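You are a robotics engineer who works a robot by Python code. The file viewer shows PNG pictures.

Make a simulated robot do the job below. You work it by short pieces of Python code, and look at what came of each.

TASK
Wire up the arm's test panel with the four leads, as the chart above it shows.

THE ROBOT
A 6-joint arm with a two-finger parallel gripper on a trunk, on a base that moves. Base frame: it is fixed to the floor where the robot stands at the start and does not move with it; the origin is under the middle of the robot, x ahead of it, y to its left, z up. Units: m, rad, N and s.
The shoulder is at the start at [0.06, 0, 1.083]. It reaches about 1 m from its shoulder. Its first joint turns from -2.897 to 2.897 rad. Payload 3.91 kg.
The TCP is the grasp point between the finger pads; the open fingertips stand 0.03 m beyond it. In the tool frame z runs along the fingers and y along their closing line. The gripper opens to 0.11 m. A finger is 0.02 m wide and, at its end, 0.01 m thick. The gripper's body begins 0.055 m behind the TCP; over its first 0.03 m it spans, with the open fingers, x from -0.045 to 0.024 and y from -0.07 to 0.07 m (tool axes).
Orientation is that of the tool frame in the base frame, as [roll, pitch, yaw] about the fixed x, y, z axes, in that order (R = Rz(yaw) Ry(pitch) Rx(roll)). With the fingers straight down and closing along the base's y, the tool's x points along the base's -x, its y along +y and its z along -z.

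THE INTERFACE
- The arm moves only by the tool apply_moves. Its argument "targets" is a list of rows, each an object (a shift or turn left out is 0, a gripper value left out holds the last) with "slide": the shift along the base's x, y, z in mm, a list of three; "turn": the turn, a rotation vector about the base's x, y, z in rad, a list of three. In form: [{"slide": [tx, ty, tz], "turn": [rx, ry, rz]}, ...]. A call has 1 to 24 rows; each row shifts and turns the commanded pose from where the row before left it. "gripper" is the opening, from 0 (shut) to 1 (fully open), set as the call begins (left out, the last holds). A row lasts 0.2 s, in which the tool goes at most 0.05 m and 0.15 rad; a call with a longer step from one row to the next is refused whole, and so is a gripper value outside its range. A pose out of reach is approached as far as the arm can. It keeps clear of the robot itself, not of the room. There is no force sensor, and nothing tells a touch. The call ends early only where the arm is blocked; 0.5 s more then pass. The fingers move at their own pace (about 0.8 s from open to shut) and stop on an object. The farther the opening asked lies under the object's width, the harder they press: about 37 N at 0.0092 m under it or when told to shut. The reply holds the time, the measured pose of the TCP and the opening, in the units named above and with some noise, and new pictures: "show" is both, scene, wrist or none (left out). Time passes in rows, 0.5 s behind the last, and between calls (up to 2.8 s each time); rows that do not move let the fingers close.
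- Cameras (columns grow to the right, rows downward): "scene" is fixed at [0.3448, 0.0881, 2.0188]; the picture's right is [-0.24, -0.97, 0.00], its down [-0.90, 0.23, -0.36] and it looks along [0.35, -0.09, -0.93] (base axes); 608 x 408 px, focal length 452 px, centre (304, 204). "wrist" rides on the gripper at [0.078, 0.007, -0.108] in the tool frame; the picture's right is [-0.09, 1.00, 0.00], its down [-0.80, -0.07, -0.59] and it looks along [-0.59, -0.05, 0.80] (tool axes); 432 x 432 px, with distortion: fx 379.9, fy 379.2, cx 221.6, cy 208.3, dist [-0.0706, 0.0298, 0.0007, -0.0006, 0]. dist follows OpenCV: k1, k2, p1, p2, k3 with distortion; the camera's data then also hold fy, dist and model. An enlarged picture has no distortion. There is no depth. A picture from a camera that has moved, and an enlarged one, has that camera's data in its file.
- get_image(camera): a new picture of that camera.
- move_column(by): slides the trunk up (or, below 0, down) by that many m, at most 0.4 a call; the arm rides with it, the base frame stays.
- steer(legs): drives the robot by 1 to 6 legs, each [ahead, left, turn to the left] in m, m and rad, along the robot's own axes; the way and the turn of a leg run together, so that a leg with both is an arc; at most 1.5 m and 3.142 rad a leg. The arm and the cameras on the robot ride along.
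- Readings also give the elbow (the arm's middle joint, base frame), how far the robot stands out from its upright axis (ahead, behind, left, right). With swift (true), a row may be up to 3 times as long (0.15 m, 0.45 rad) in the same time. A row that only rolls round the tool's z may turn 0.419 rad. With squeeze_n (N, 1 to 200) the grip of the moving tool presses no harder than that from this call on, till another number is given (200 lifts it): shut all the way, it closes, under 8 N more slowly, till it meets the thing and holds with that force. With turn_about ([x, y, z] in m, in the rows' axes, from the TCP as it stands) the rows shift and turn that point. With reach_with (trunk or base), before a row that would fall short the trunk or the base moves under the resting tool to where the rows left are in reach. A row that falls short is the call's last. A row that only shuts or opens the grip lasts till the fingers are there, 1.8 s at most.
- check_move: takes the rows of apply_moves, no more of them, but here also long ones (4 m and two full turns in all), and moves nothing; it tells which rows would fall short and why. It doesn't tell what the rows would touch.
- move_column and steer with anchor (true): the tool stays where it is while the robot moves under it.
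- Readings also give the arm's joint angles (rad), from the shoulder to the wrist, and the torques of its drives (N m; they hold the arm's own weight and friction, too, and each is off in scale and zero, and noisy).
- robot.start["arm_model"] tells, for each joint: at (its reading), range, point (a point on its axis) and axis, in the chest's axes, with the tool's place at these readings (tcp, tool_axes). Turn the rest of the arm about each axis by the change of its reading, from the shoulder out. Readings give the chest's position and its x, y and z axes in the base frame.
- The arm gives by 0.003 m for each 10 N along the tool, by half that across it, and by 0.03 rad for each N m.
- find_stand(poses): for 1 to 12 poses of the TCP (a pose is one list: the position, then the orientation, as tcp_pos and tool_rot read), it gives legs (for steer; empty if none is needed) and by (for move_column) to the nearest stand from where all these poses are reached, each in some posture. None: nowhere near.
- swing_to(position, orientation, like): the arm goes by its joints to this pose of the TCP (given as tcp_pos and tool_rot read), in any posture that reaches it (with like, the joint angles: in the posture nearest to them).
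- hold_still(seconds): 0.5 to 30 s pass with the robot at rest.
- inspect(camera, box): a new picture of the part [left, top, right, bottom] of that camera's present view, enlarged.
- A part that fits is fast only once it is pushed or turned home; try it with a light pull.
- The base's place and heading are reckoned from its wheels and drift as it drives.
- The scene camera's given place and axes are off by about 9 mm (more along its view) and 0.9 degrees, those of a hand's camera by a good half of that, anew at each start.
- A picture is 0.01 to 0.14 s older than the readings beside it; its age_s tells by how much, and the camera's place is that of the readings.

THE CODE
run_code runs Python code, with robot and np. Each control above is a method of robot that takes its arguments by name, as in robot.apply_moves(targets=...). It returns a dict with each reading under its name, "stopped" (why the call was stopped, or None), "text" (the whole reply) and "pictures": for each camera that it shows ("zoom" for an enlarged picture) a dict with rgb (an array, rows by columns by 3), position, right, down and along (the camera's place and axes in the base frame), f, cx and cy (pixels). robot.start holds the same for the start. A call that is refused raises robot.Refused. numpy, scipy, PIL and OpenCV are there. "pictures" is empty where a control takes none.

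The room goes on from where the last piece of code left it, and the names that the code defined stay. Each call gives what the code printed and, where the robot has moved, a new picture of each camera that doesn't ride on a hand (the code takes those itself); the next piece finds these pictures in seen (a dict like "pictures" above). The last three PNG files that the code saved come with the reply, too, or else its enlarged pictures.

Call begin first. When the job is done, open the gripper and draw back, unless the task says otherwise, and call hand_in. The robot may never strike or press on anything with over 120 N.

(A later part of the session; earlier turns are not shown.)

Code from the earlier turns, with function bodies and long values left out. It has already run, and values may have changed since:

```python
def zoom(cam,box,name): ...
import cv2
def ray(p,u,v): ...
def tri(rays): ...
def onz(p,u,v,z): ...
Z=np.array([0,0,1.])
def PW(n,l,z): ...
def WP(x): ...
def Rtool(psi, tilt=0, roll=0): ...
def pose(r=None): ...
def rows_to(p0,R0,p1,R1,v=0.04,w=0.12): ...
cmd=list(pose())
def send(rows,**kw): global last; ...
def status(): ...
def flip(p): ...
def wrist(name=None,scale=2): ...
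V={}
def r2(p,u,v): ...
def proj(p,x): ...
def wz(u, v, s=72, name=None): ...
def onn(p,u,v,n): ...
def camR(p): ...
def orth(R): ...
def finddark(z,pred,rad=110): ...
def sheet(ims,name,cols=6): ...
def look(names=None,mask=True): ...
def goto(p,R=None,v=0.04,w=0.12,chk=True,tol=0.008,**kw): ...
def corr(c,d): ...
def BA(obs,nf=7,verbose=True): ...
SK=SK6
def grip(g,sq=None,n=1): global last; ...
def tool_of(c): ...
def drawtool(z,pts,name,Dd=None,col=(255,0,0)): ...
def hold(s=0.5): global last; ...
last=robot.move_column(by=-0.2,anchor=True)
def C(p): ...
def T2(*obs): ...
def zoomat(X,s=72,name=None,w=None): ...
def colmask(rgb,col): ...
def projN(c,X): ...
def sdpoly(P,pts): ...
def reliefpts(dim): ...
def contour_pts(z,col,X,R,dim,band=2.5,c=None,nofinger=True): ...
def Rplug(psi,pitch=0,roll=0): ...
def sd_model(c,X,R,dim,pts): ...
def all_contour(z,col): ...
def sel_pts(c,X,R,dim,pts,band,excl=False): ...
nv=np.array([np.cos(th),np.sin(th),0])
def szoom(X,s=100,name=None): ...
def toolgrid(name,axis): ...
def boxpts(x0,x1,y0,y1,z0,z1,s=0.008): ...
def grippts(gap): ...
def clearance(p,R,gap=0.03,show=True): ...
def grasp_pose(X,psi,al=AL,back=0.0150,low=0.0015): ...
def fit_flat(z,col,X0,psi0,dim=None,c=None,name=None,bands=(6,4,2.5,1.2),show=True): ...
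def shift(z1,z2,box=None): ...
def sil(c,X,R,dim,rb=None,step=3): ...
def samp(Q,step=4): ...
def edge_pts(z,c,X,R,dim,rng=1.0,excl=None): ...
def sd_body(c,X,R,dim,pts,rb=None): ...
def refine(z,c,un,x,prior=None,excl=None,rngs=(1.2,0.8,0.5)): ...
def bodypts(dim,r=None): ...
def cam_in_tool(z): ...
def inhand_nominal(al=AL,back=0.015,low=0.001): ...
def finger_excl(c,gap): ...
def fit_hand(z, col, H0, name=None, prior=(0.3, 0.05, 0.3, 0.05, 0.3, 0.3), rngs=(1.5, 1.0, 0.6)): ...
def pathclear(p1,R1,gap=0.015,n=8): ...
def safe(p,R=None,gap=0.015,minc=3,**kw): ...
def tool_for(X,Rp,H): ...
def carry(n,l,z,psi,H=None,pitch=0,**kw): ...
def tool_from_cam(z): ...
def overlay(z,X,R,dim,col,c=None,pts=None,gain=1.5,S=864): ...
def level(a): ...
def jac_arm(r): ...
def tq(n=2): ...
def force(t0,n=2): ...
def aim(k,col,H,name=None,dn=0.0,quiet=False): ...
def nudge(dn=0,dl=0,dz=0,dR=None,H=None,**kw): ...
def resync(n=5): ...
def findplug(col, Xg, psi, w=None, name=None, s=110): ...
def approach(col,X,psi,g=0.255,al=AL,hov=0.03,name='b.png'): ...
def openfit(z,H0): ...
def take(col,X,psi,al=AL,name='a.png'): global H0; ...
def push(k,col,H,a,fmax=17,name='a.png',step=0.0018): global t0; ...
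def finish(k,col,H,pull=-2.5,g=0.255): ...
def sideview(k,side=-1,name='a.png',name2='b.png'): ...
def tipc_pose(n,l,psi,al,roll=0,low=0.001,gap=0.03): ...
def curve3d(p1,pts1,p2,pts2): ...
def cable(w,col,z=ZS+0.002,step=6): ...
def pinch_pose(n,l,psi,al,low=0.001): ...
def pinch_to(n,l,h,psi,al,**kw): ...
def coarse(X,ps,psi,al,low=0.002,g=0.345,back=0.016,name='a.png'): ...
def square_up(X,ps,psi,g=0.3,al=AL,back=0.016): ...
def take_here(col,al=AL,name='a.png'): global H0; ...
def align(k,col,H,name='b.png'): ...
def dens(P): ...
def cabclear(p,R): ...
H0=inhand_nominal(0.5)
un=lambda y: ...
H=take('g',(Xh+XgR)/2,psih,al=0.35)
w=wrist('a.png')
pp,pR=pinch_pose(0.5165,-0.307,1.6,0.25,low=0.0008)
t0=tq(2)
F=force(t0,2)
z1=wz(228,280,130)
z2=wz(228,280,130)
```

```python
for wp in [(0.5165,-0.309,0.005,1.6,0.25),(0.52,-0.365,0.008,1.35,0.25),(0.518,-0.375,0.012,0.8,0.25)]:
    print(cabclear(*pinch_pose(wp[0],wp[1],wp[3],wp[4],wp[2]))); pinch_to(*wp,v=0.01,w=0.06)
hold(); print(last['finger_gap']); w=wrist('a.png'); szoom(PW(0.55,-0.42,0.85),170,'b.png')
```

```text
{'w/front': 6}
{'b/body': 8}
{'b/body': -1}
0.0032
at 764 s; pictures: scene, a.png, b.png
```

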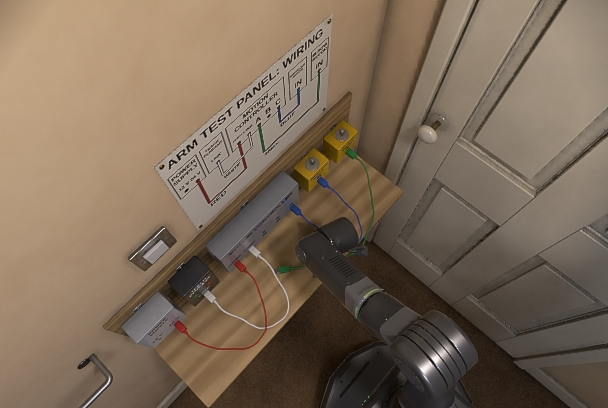

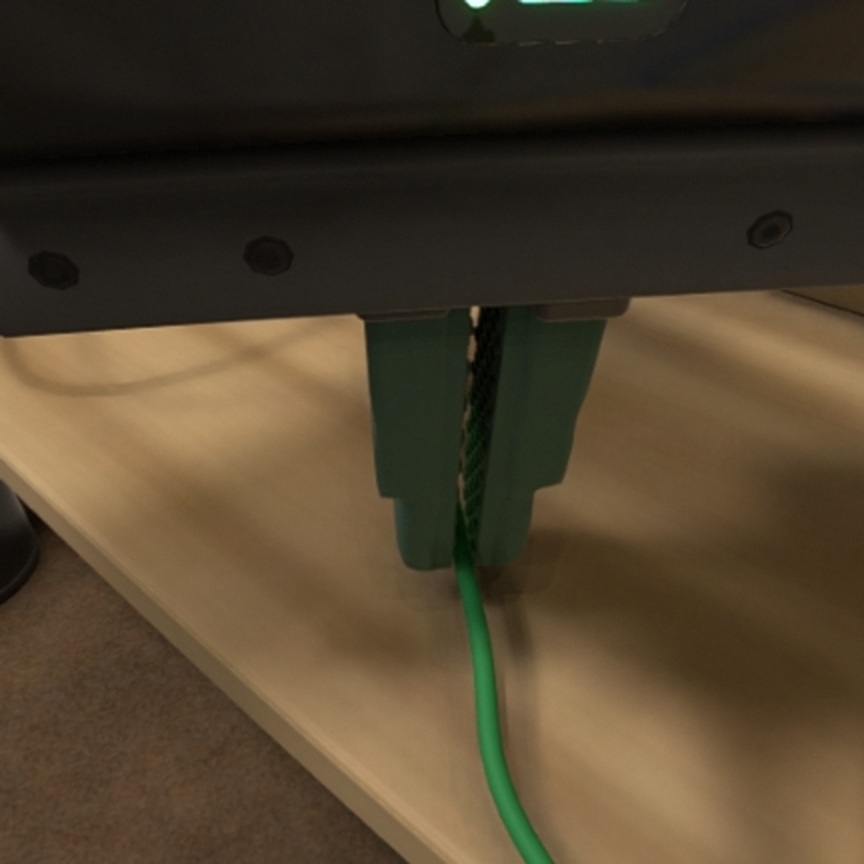

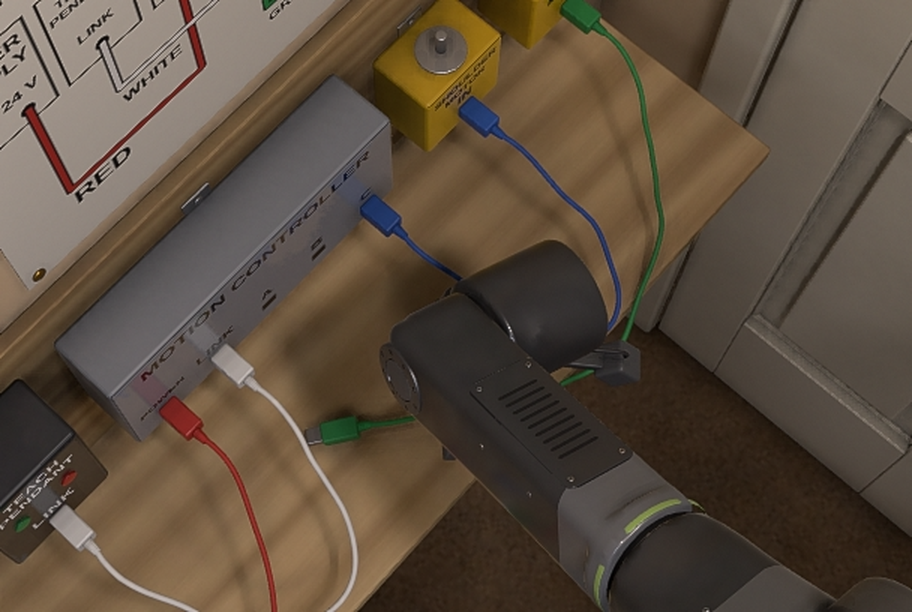

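```python
for wp in [(0.515,-0.375,0.012,0.55,0.25),(0.515,-0.372,0.002,0.6,0.25)]:
    print(cabclear(*pinch_pose(wp[0],wp[1],wp[3],wp[4],wp[2]))); pinch_to(*wp,v=0.006,w=0.06)
hold(); grip(0.06,200); hold(); grip(0.2); hold()
safe(cmd[0]+PW(0,0.005,0.07),gap=0.022,v=0.015)
safe(PW(0.47,-0.35,1.02),Rtool(0,0.05),gap=0.11,gripper=1.0); hold(); w=wrist('a.png')
```

```text
{'b/body': 3}
{'b/body': -2}
at 773 s; pictures: scene, a.png
```

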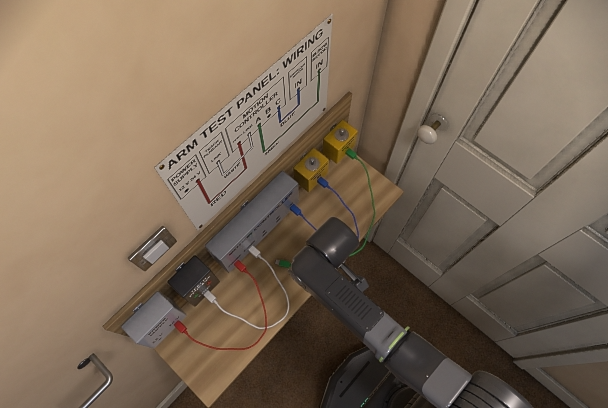

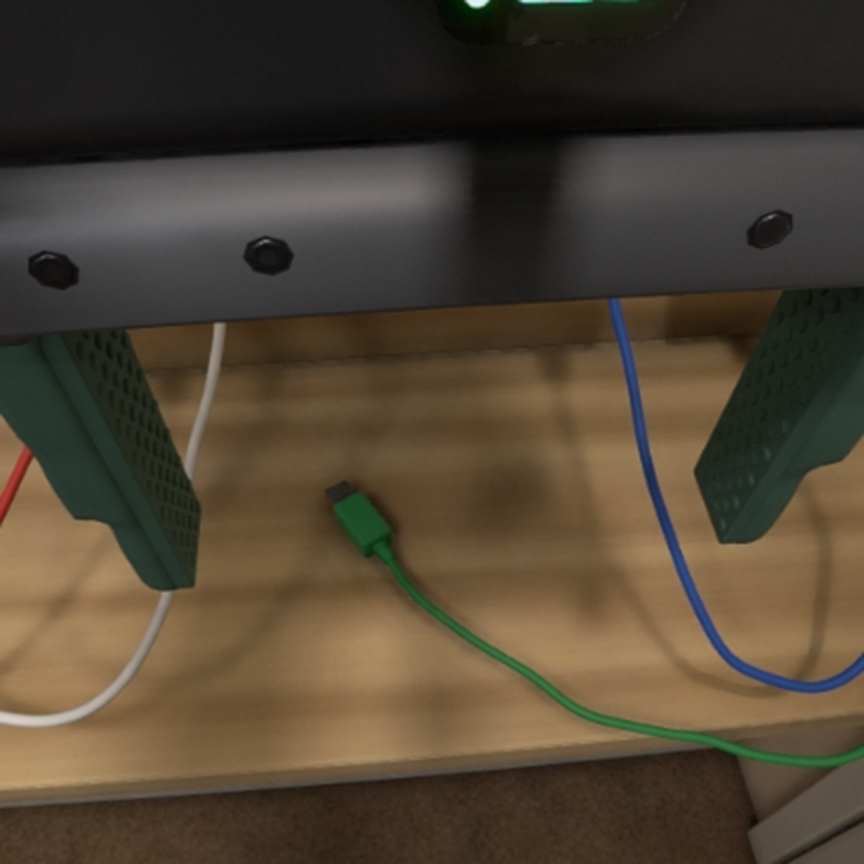

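```python
XgL,pgL=findplug('g',onz(C(w),181,261,0.83),0.55,w=w,s=70,name='a.png')
cen=XgL-Rplug(pgL)[:,0]*0.016
for psi in (pgL,0.65,0.75,0.85):
    gp,gR=grasp_pose(cen+Rplug(psi)[:,0]*0.016,psi,0.5); print(round(psi,2),cabclear(gp,gR),cabclear(gp+Z*0.03,gR),clearance(gp,gR,0.03,False))
```

```text
plug g [ 596.7 -315.4] psi 0.529 res 0.099 130
0.53 {'w/body': 13, 'b/body': 14} {} {'fing/shelf': 1.0}
0.65 {'b/body': 8} {} {'fing/shelf': 1.0}
0.75 {'b/body': 4} {'b/body': 13} {'fing/shelf': 1.0}
0.85 {'b/body': 3, 'b/cam': 10} {'b/body': 11} {'fing/shelf': 1.0}
at 773 s; pictures: a.png
```

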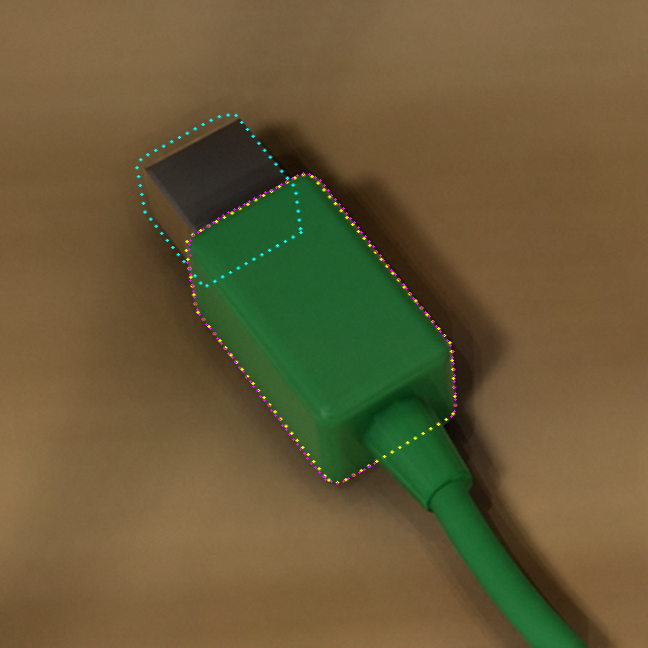

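```python
safe(PW(0.52,-0.345,1.0),Rtool(0.5,0.45),gap=0.11,gripper=0.255)
Xh,psih=approach('g',XgL,pgL)
H=take('g',(Xh+XgL)/2,psih); print(H0[1].T@(H[0]-H0[0])*1000)
```

```text
clear mm {'fing/shelf': 0.5}
hover fit [ 594.6 -318.3] 0.527 0.096 157
touch force [-0.2  0.2 -0.1]
open fit [-2.07  1.1   0.23] [-0.001 -0.008  0.005] 0.039 176
gap 0.0156 0.0148
hand shift mm [0.01 0.23 0.88] pitch(down+),yaw,roll [ 0.001  0.002 -0.002] res 0.091 104
[-2.0522  0.5314  1.1041]
at 785 s; pictures: scene, b.png, c.png, a.png
```

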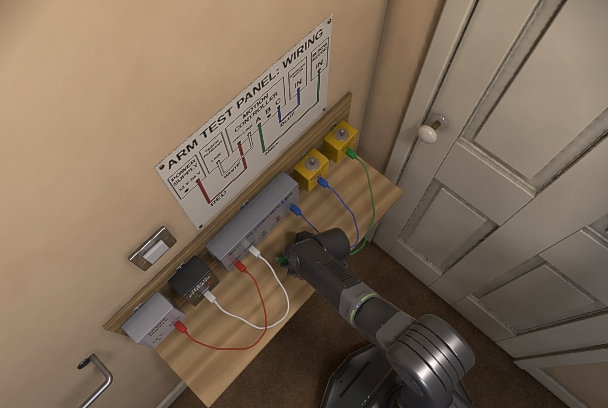

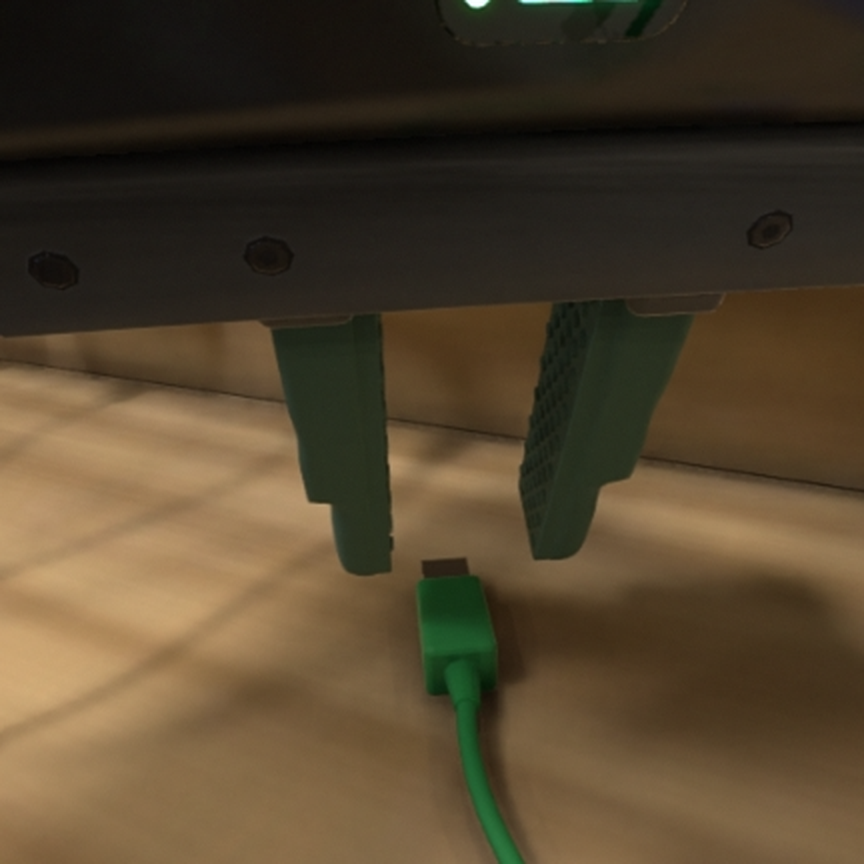

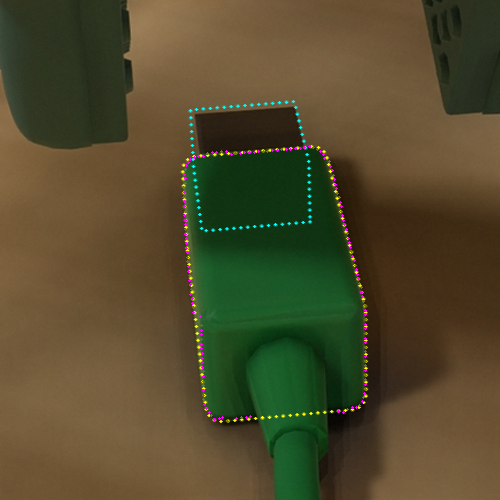

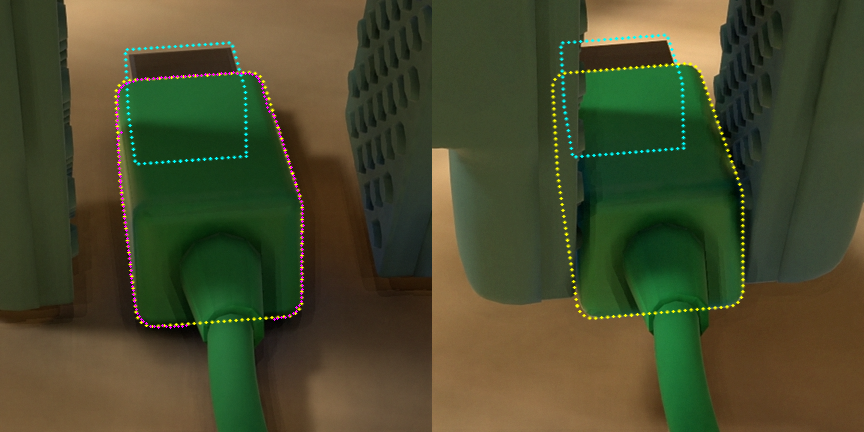

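```python
s=WP(SK['A']); DN=-0.0025
for wp in [(0.555,-0.335,0.875,0.35),(0.54,-0.335,0.99,0.2),(0.59,-0.33,0.985,0.05),(0.613,s[1],s[2],0)]:
    p_,R_=tool_for(PW(*wp[:3]),Rplug(wp[3]),H); print(cabclear(p_,R_),pathclear(p_,R_)); carry(*wp,H,v=0.018)
hold(); status()
w=wrist('a.png'); H=fit_hand(wz(228,265,100),'g',H,prior=(1,0.05,0.3,1.5,0.3,0.3))
a=align('A','g',H)
```

```text
{} {}
{} {}
{} {}
{'w/fing': 13} {}
tcp(n,l,z) [ 0.5871 -0.3282  0.9677] err mm [ 1.4461  0.5597 -1.4724] rot err [ 0.0008 -0.0031  0.0068] gap 0.0148 q [-0.031, 0.314, 0.0, 1.58, -0.009, 0.745, 0.017]
hand shift mm [-0.    0.18 -0.29] pitch(down+),yaw,roll [ 0.019  0.005 -0.006] res 0.045 101
A tip gap 19.8 (cmd 20.3); hole dl 0.05 dz 0.90; score 1.99; ypr [ 0.011  0.017 -0.008]
   smoothed gap 19.8 off [0.05 0.9 ]
A tip gap 11.7 (cmd 13.5); hole dl 0.35 dz 0.95; score 1.79; ypr [-0.009  0.005  0.001]
   smoothed gap 12.3 off [0.29 0.64]
A tip gap 8.8 (cmd 10.2); hole dl -0.20 dz 0.60; score 1.56; ypr [-0.007  0.005  0.004]
   smoothed gap 8.9 off [-0.21  0.54]
A tip gap 4.2 (cmd 6.3); hole dl 0.00 dz 0.15; score 1.36; ypr [-0.007  0.006  0.002]
   smoothed gap 4.8 off [-0.05 -0.14]
at 794 s; pictures: scene, a.png, b.png
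```

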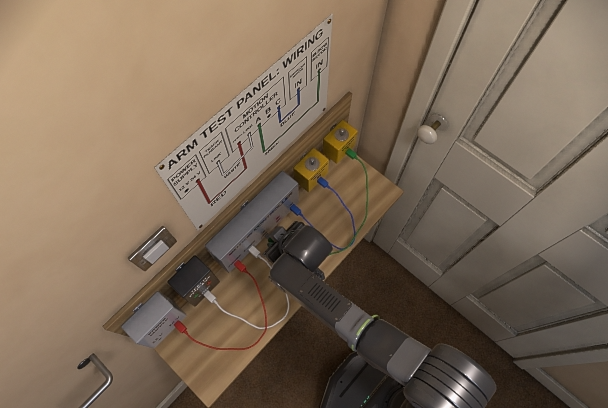

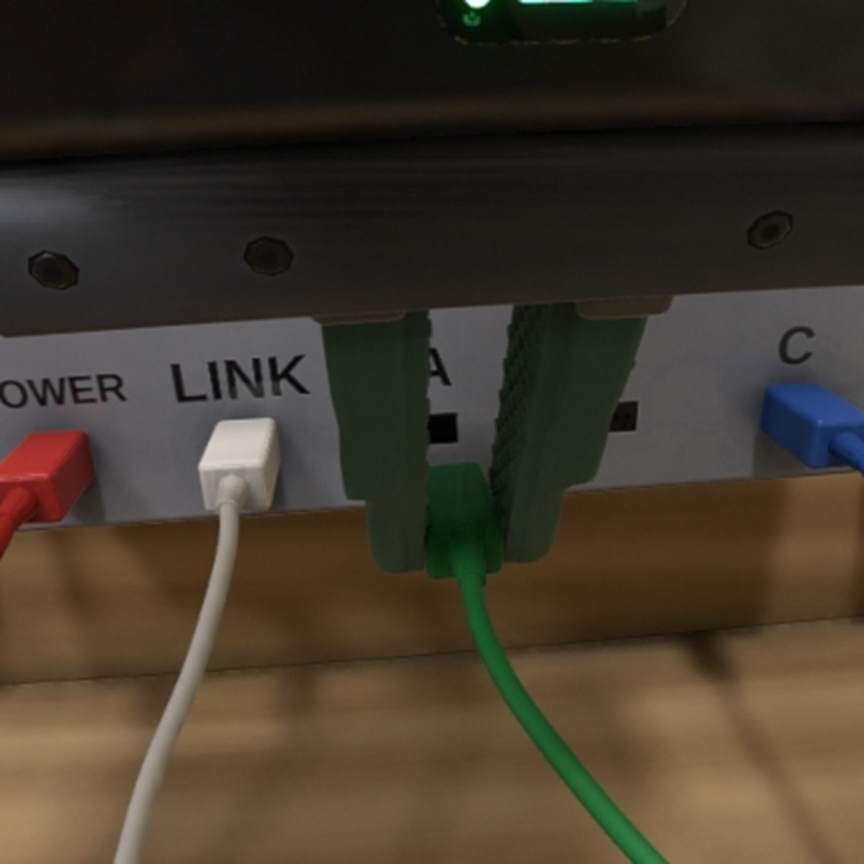

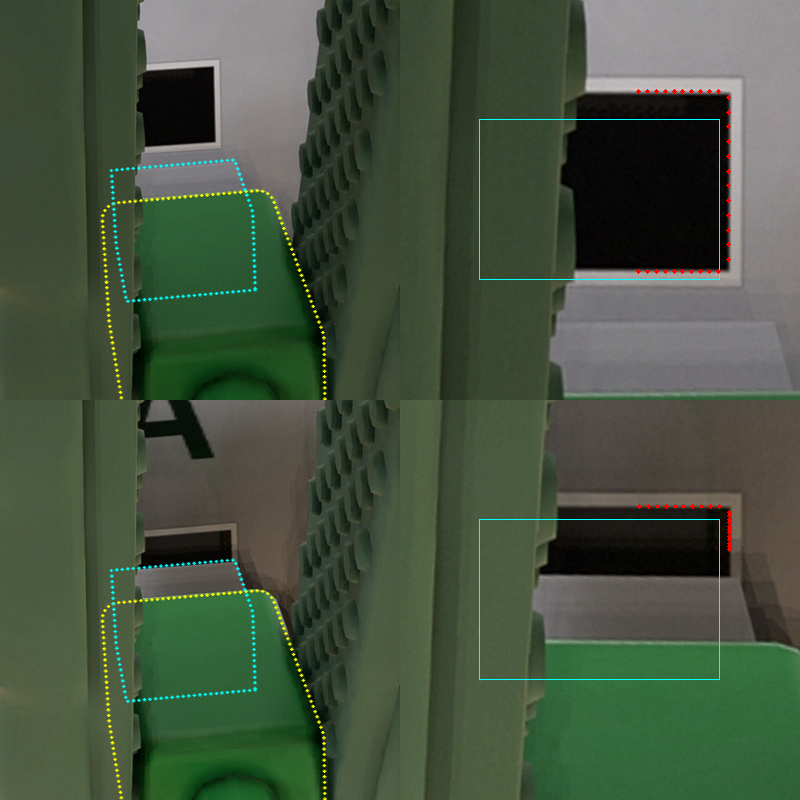

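```python
a=push('A','g',H,a,fmax=15)
```

```text
gap 1.0 cmd 2.5 [0.  0.  0.1] [0.1 0. ]
gap -0.9 cmd 0.7 [-0.4 -0.1  0.4] [0.2 0.5]
gap -2.9 cmd -1.1 [ 0.  -0.4 -1.7] [0.3 0.5]
gap -2.7 cmd -2.9 [ 2.4 -1.   0.2] [-0.1 -0.2]
gap -4.2 cmd -4.7 [ 3.4 -0.5 -0.6] 
gap -7.1 cmd -6.5 [ 3.2 -0.5  0.5] 
gap -7.2 cmd -8.3 [ 4.8 -1.6  0.4] 
gap -8.9 cmd -10.1 [7.1 0.4 0.2] 
gap -8.0 cmd -11.9 [9.7 0.5 0.3] 
gap -13.1 cmd -13.7 [ 8.1 -0.8  0.6] 
gap -13.1 cmd -15.5 [9.7 0.8 1.3] 
gap -13.9 cmd -17.3 [13.9 -0.8 -0. ] 
gap -14.8 cmd -19.1 [17.1 -1.  -0. ]
at 821 s; pictures: scene, a.png
```

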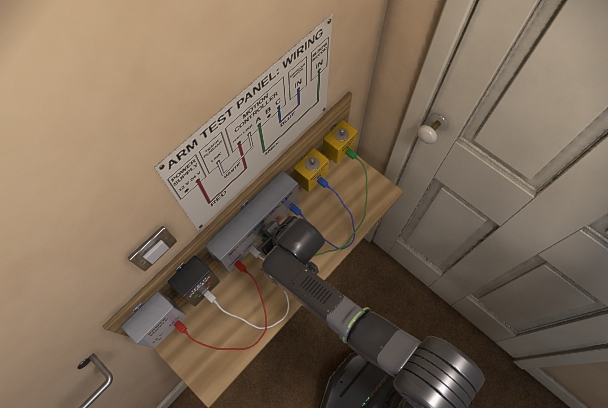

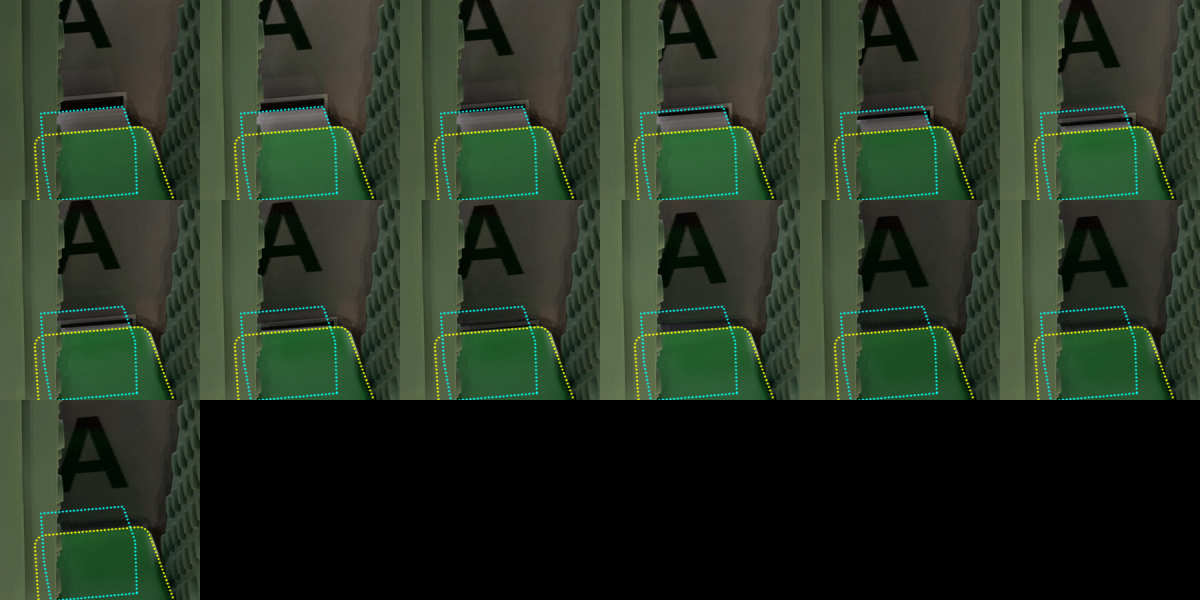

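```python
finish('A','g',H,pull=-2.0)
safe(PW(0.55,-0.33,1.05),Rtool(0,0.2),gap=0.11,gripper=1.0)
ims=[]
for k,side in [('24V',1),('PEND',1),('POWER',-1),('LINK',1),('A',1),('C',-1),('SH',-1),('EL',-1)]:
    s=WP(SK[k]); safe(PW(0.55,s[1]-side*0.065,1.05),Rtool(side*0.9,0.05),gap=0.11); hold()
    z=zoomat(SK[k]-nv*0.010,80); im=np.clip(z['rgb']*1.5,0,255).astype(np.uint8); cv2.putText(im,k,(5,420),0,1.2,(255,255,255),2); ims.append(cv2.resize(im,(320,320),interpolation=cv2.INTER_AREA))
sheet(ims,'a.png',4)
safe(PW(0.46,-0.45,1.10),Rtool(0,0.2),gap=0.11)
safe(PW(0.38,-0.34,1.20),Rtool(0,0.85),gap=0.11); hold(); w=wrist('b.png')
```

```text
pull test [ 1.5 -0.1 -0.1] (0, -3, 0.988)
pull test [-0.7 -1.4 -0.8] (-1, -3, 0.989)
pull test [-4.2 -1.3  0.5] (-1, -4, 0.987)
re-press [13.9 -0.8 -0.1] (-1, -1, 0.99)
eased [ 1.7  0.  -0.1]
Traceback (most recent call last):
  File "code97", line 10, in <module>
    safe(PW(0.38,-0.34,1.20),Rtool(0,0.85),gap=0.11); hold(); w=wrist('b.png')
    ~~~~^^^^^^^^^^^^^^^^^^^^^^^^^^^^^^^^^^^^^^^^^^^^
  File "code29", line 33, in safe
    return goto(p,R,**kw)
  File "code13", line 10, in goto
    if 'every row is in reach' not in t: raise RuntimeError('check: '+t)
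                                         ^^^^^^^^^^^^^^^^^^^^^^^^^^^^^^^
RuntimeError: check: would fall short: row 4, 5, 6 (row 4: the arm would meet the robot's body; short by 0.011 m and 0.035 rad; another posture of the arm reaches the last pose; with reach_with the robot looks for a place from which the rows are in reach)
at 859 s; pictures: scene, a.png
```

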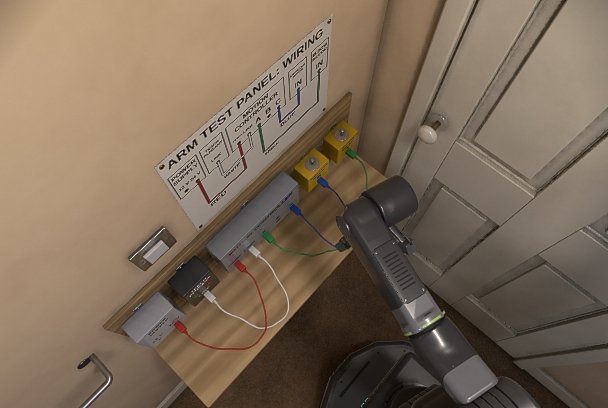

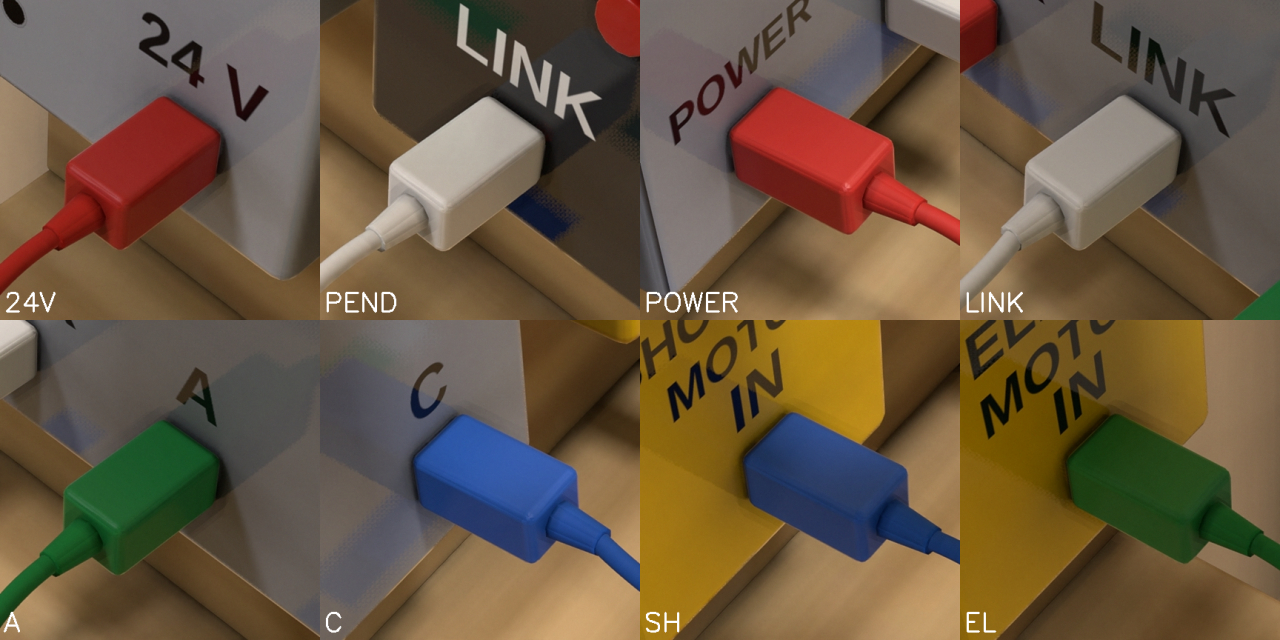

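```python
safe(PW(0.42,-0.25,1.18),Rtool(0,0.0),gap=0.11)
safe(PW(0.25,0.05,1.2),Rtool(0.6,0.0),gap=0.11)
hold(5); status()
szoom(PW(0.62,-0.30,1.02),330,'a.png')
```

```text
tcp(n,l,z) [0.2536 0.0502 1.1978] err mm [ 3.6142  0.23   -2.2   ] rot err [ 0.0009  0.0024 -0.0044] gap 0.1101 q [-1.255, 0.129, 0.0, 1.065, 0.002, 1.948, 0.644]
at 869 s; pictures: scene, a.png
```

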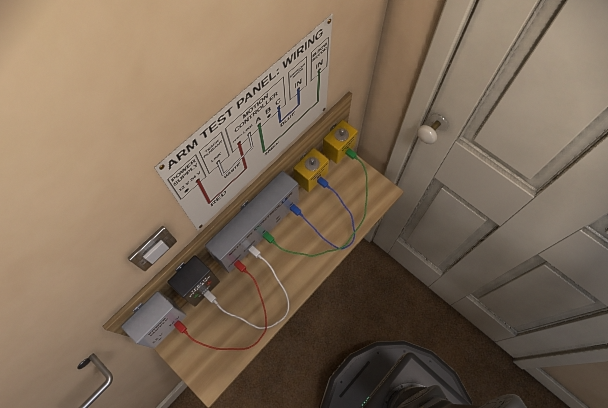

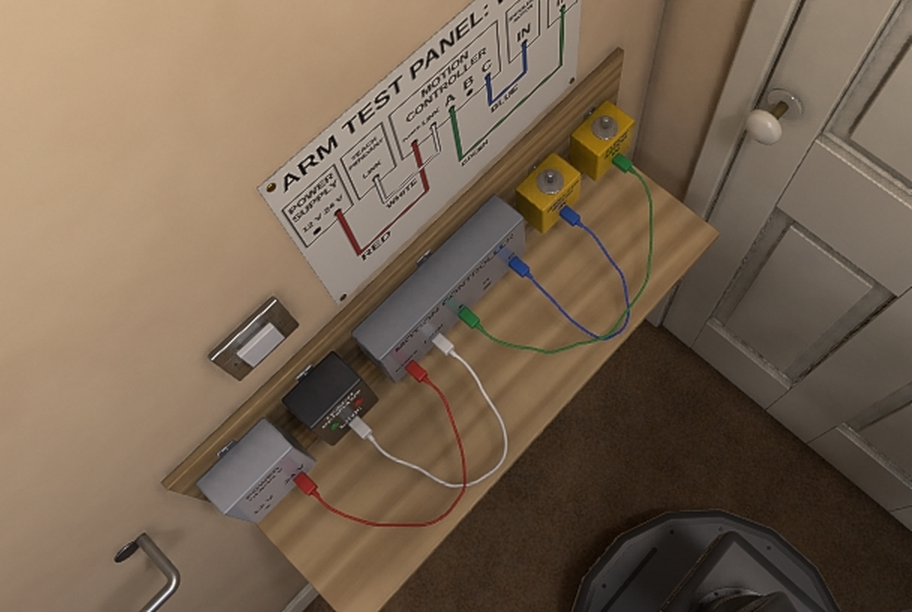

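Request:
hand_in()

```text
Handed in.
```

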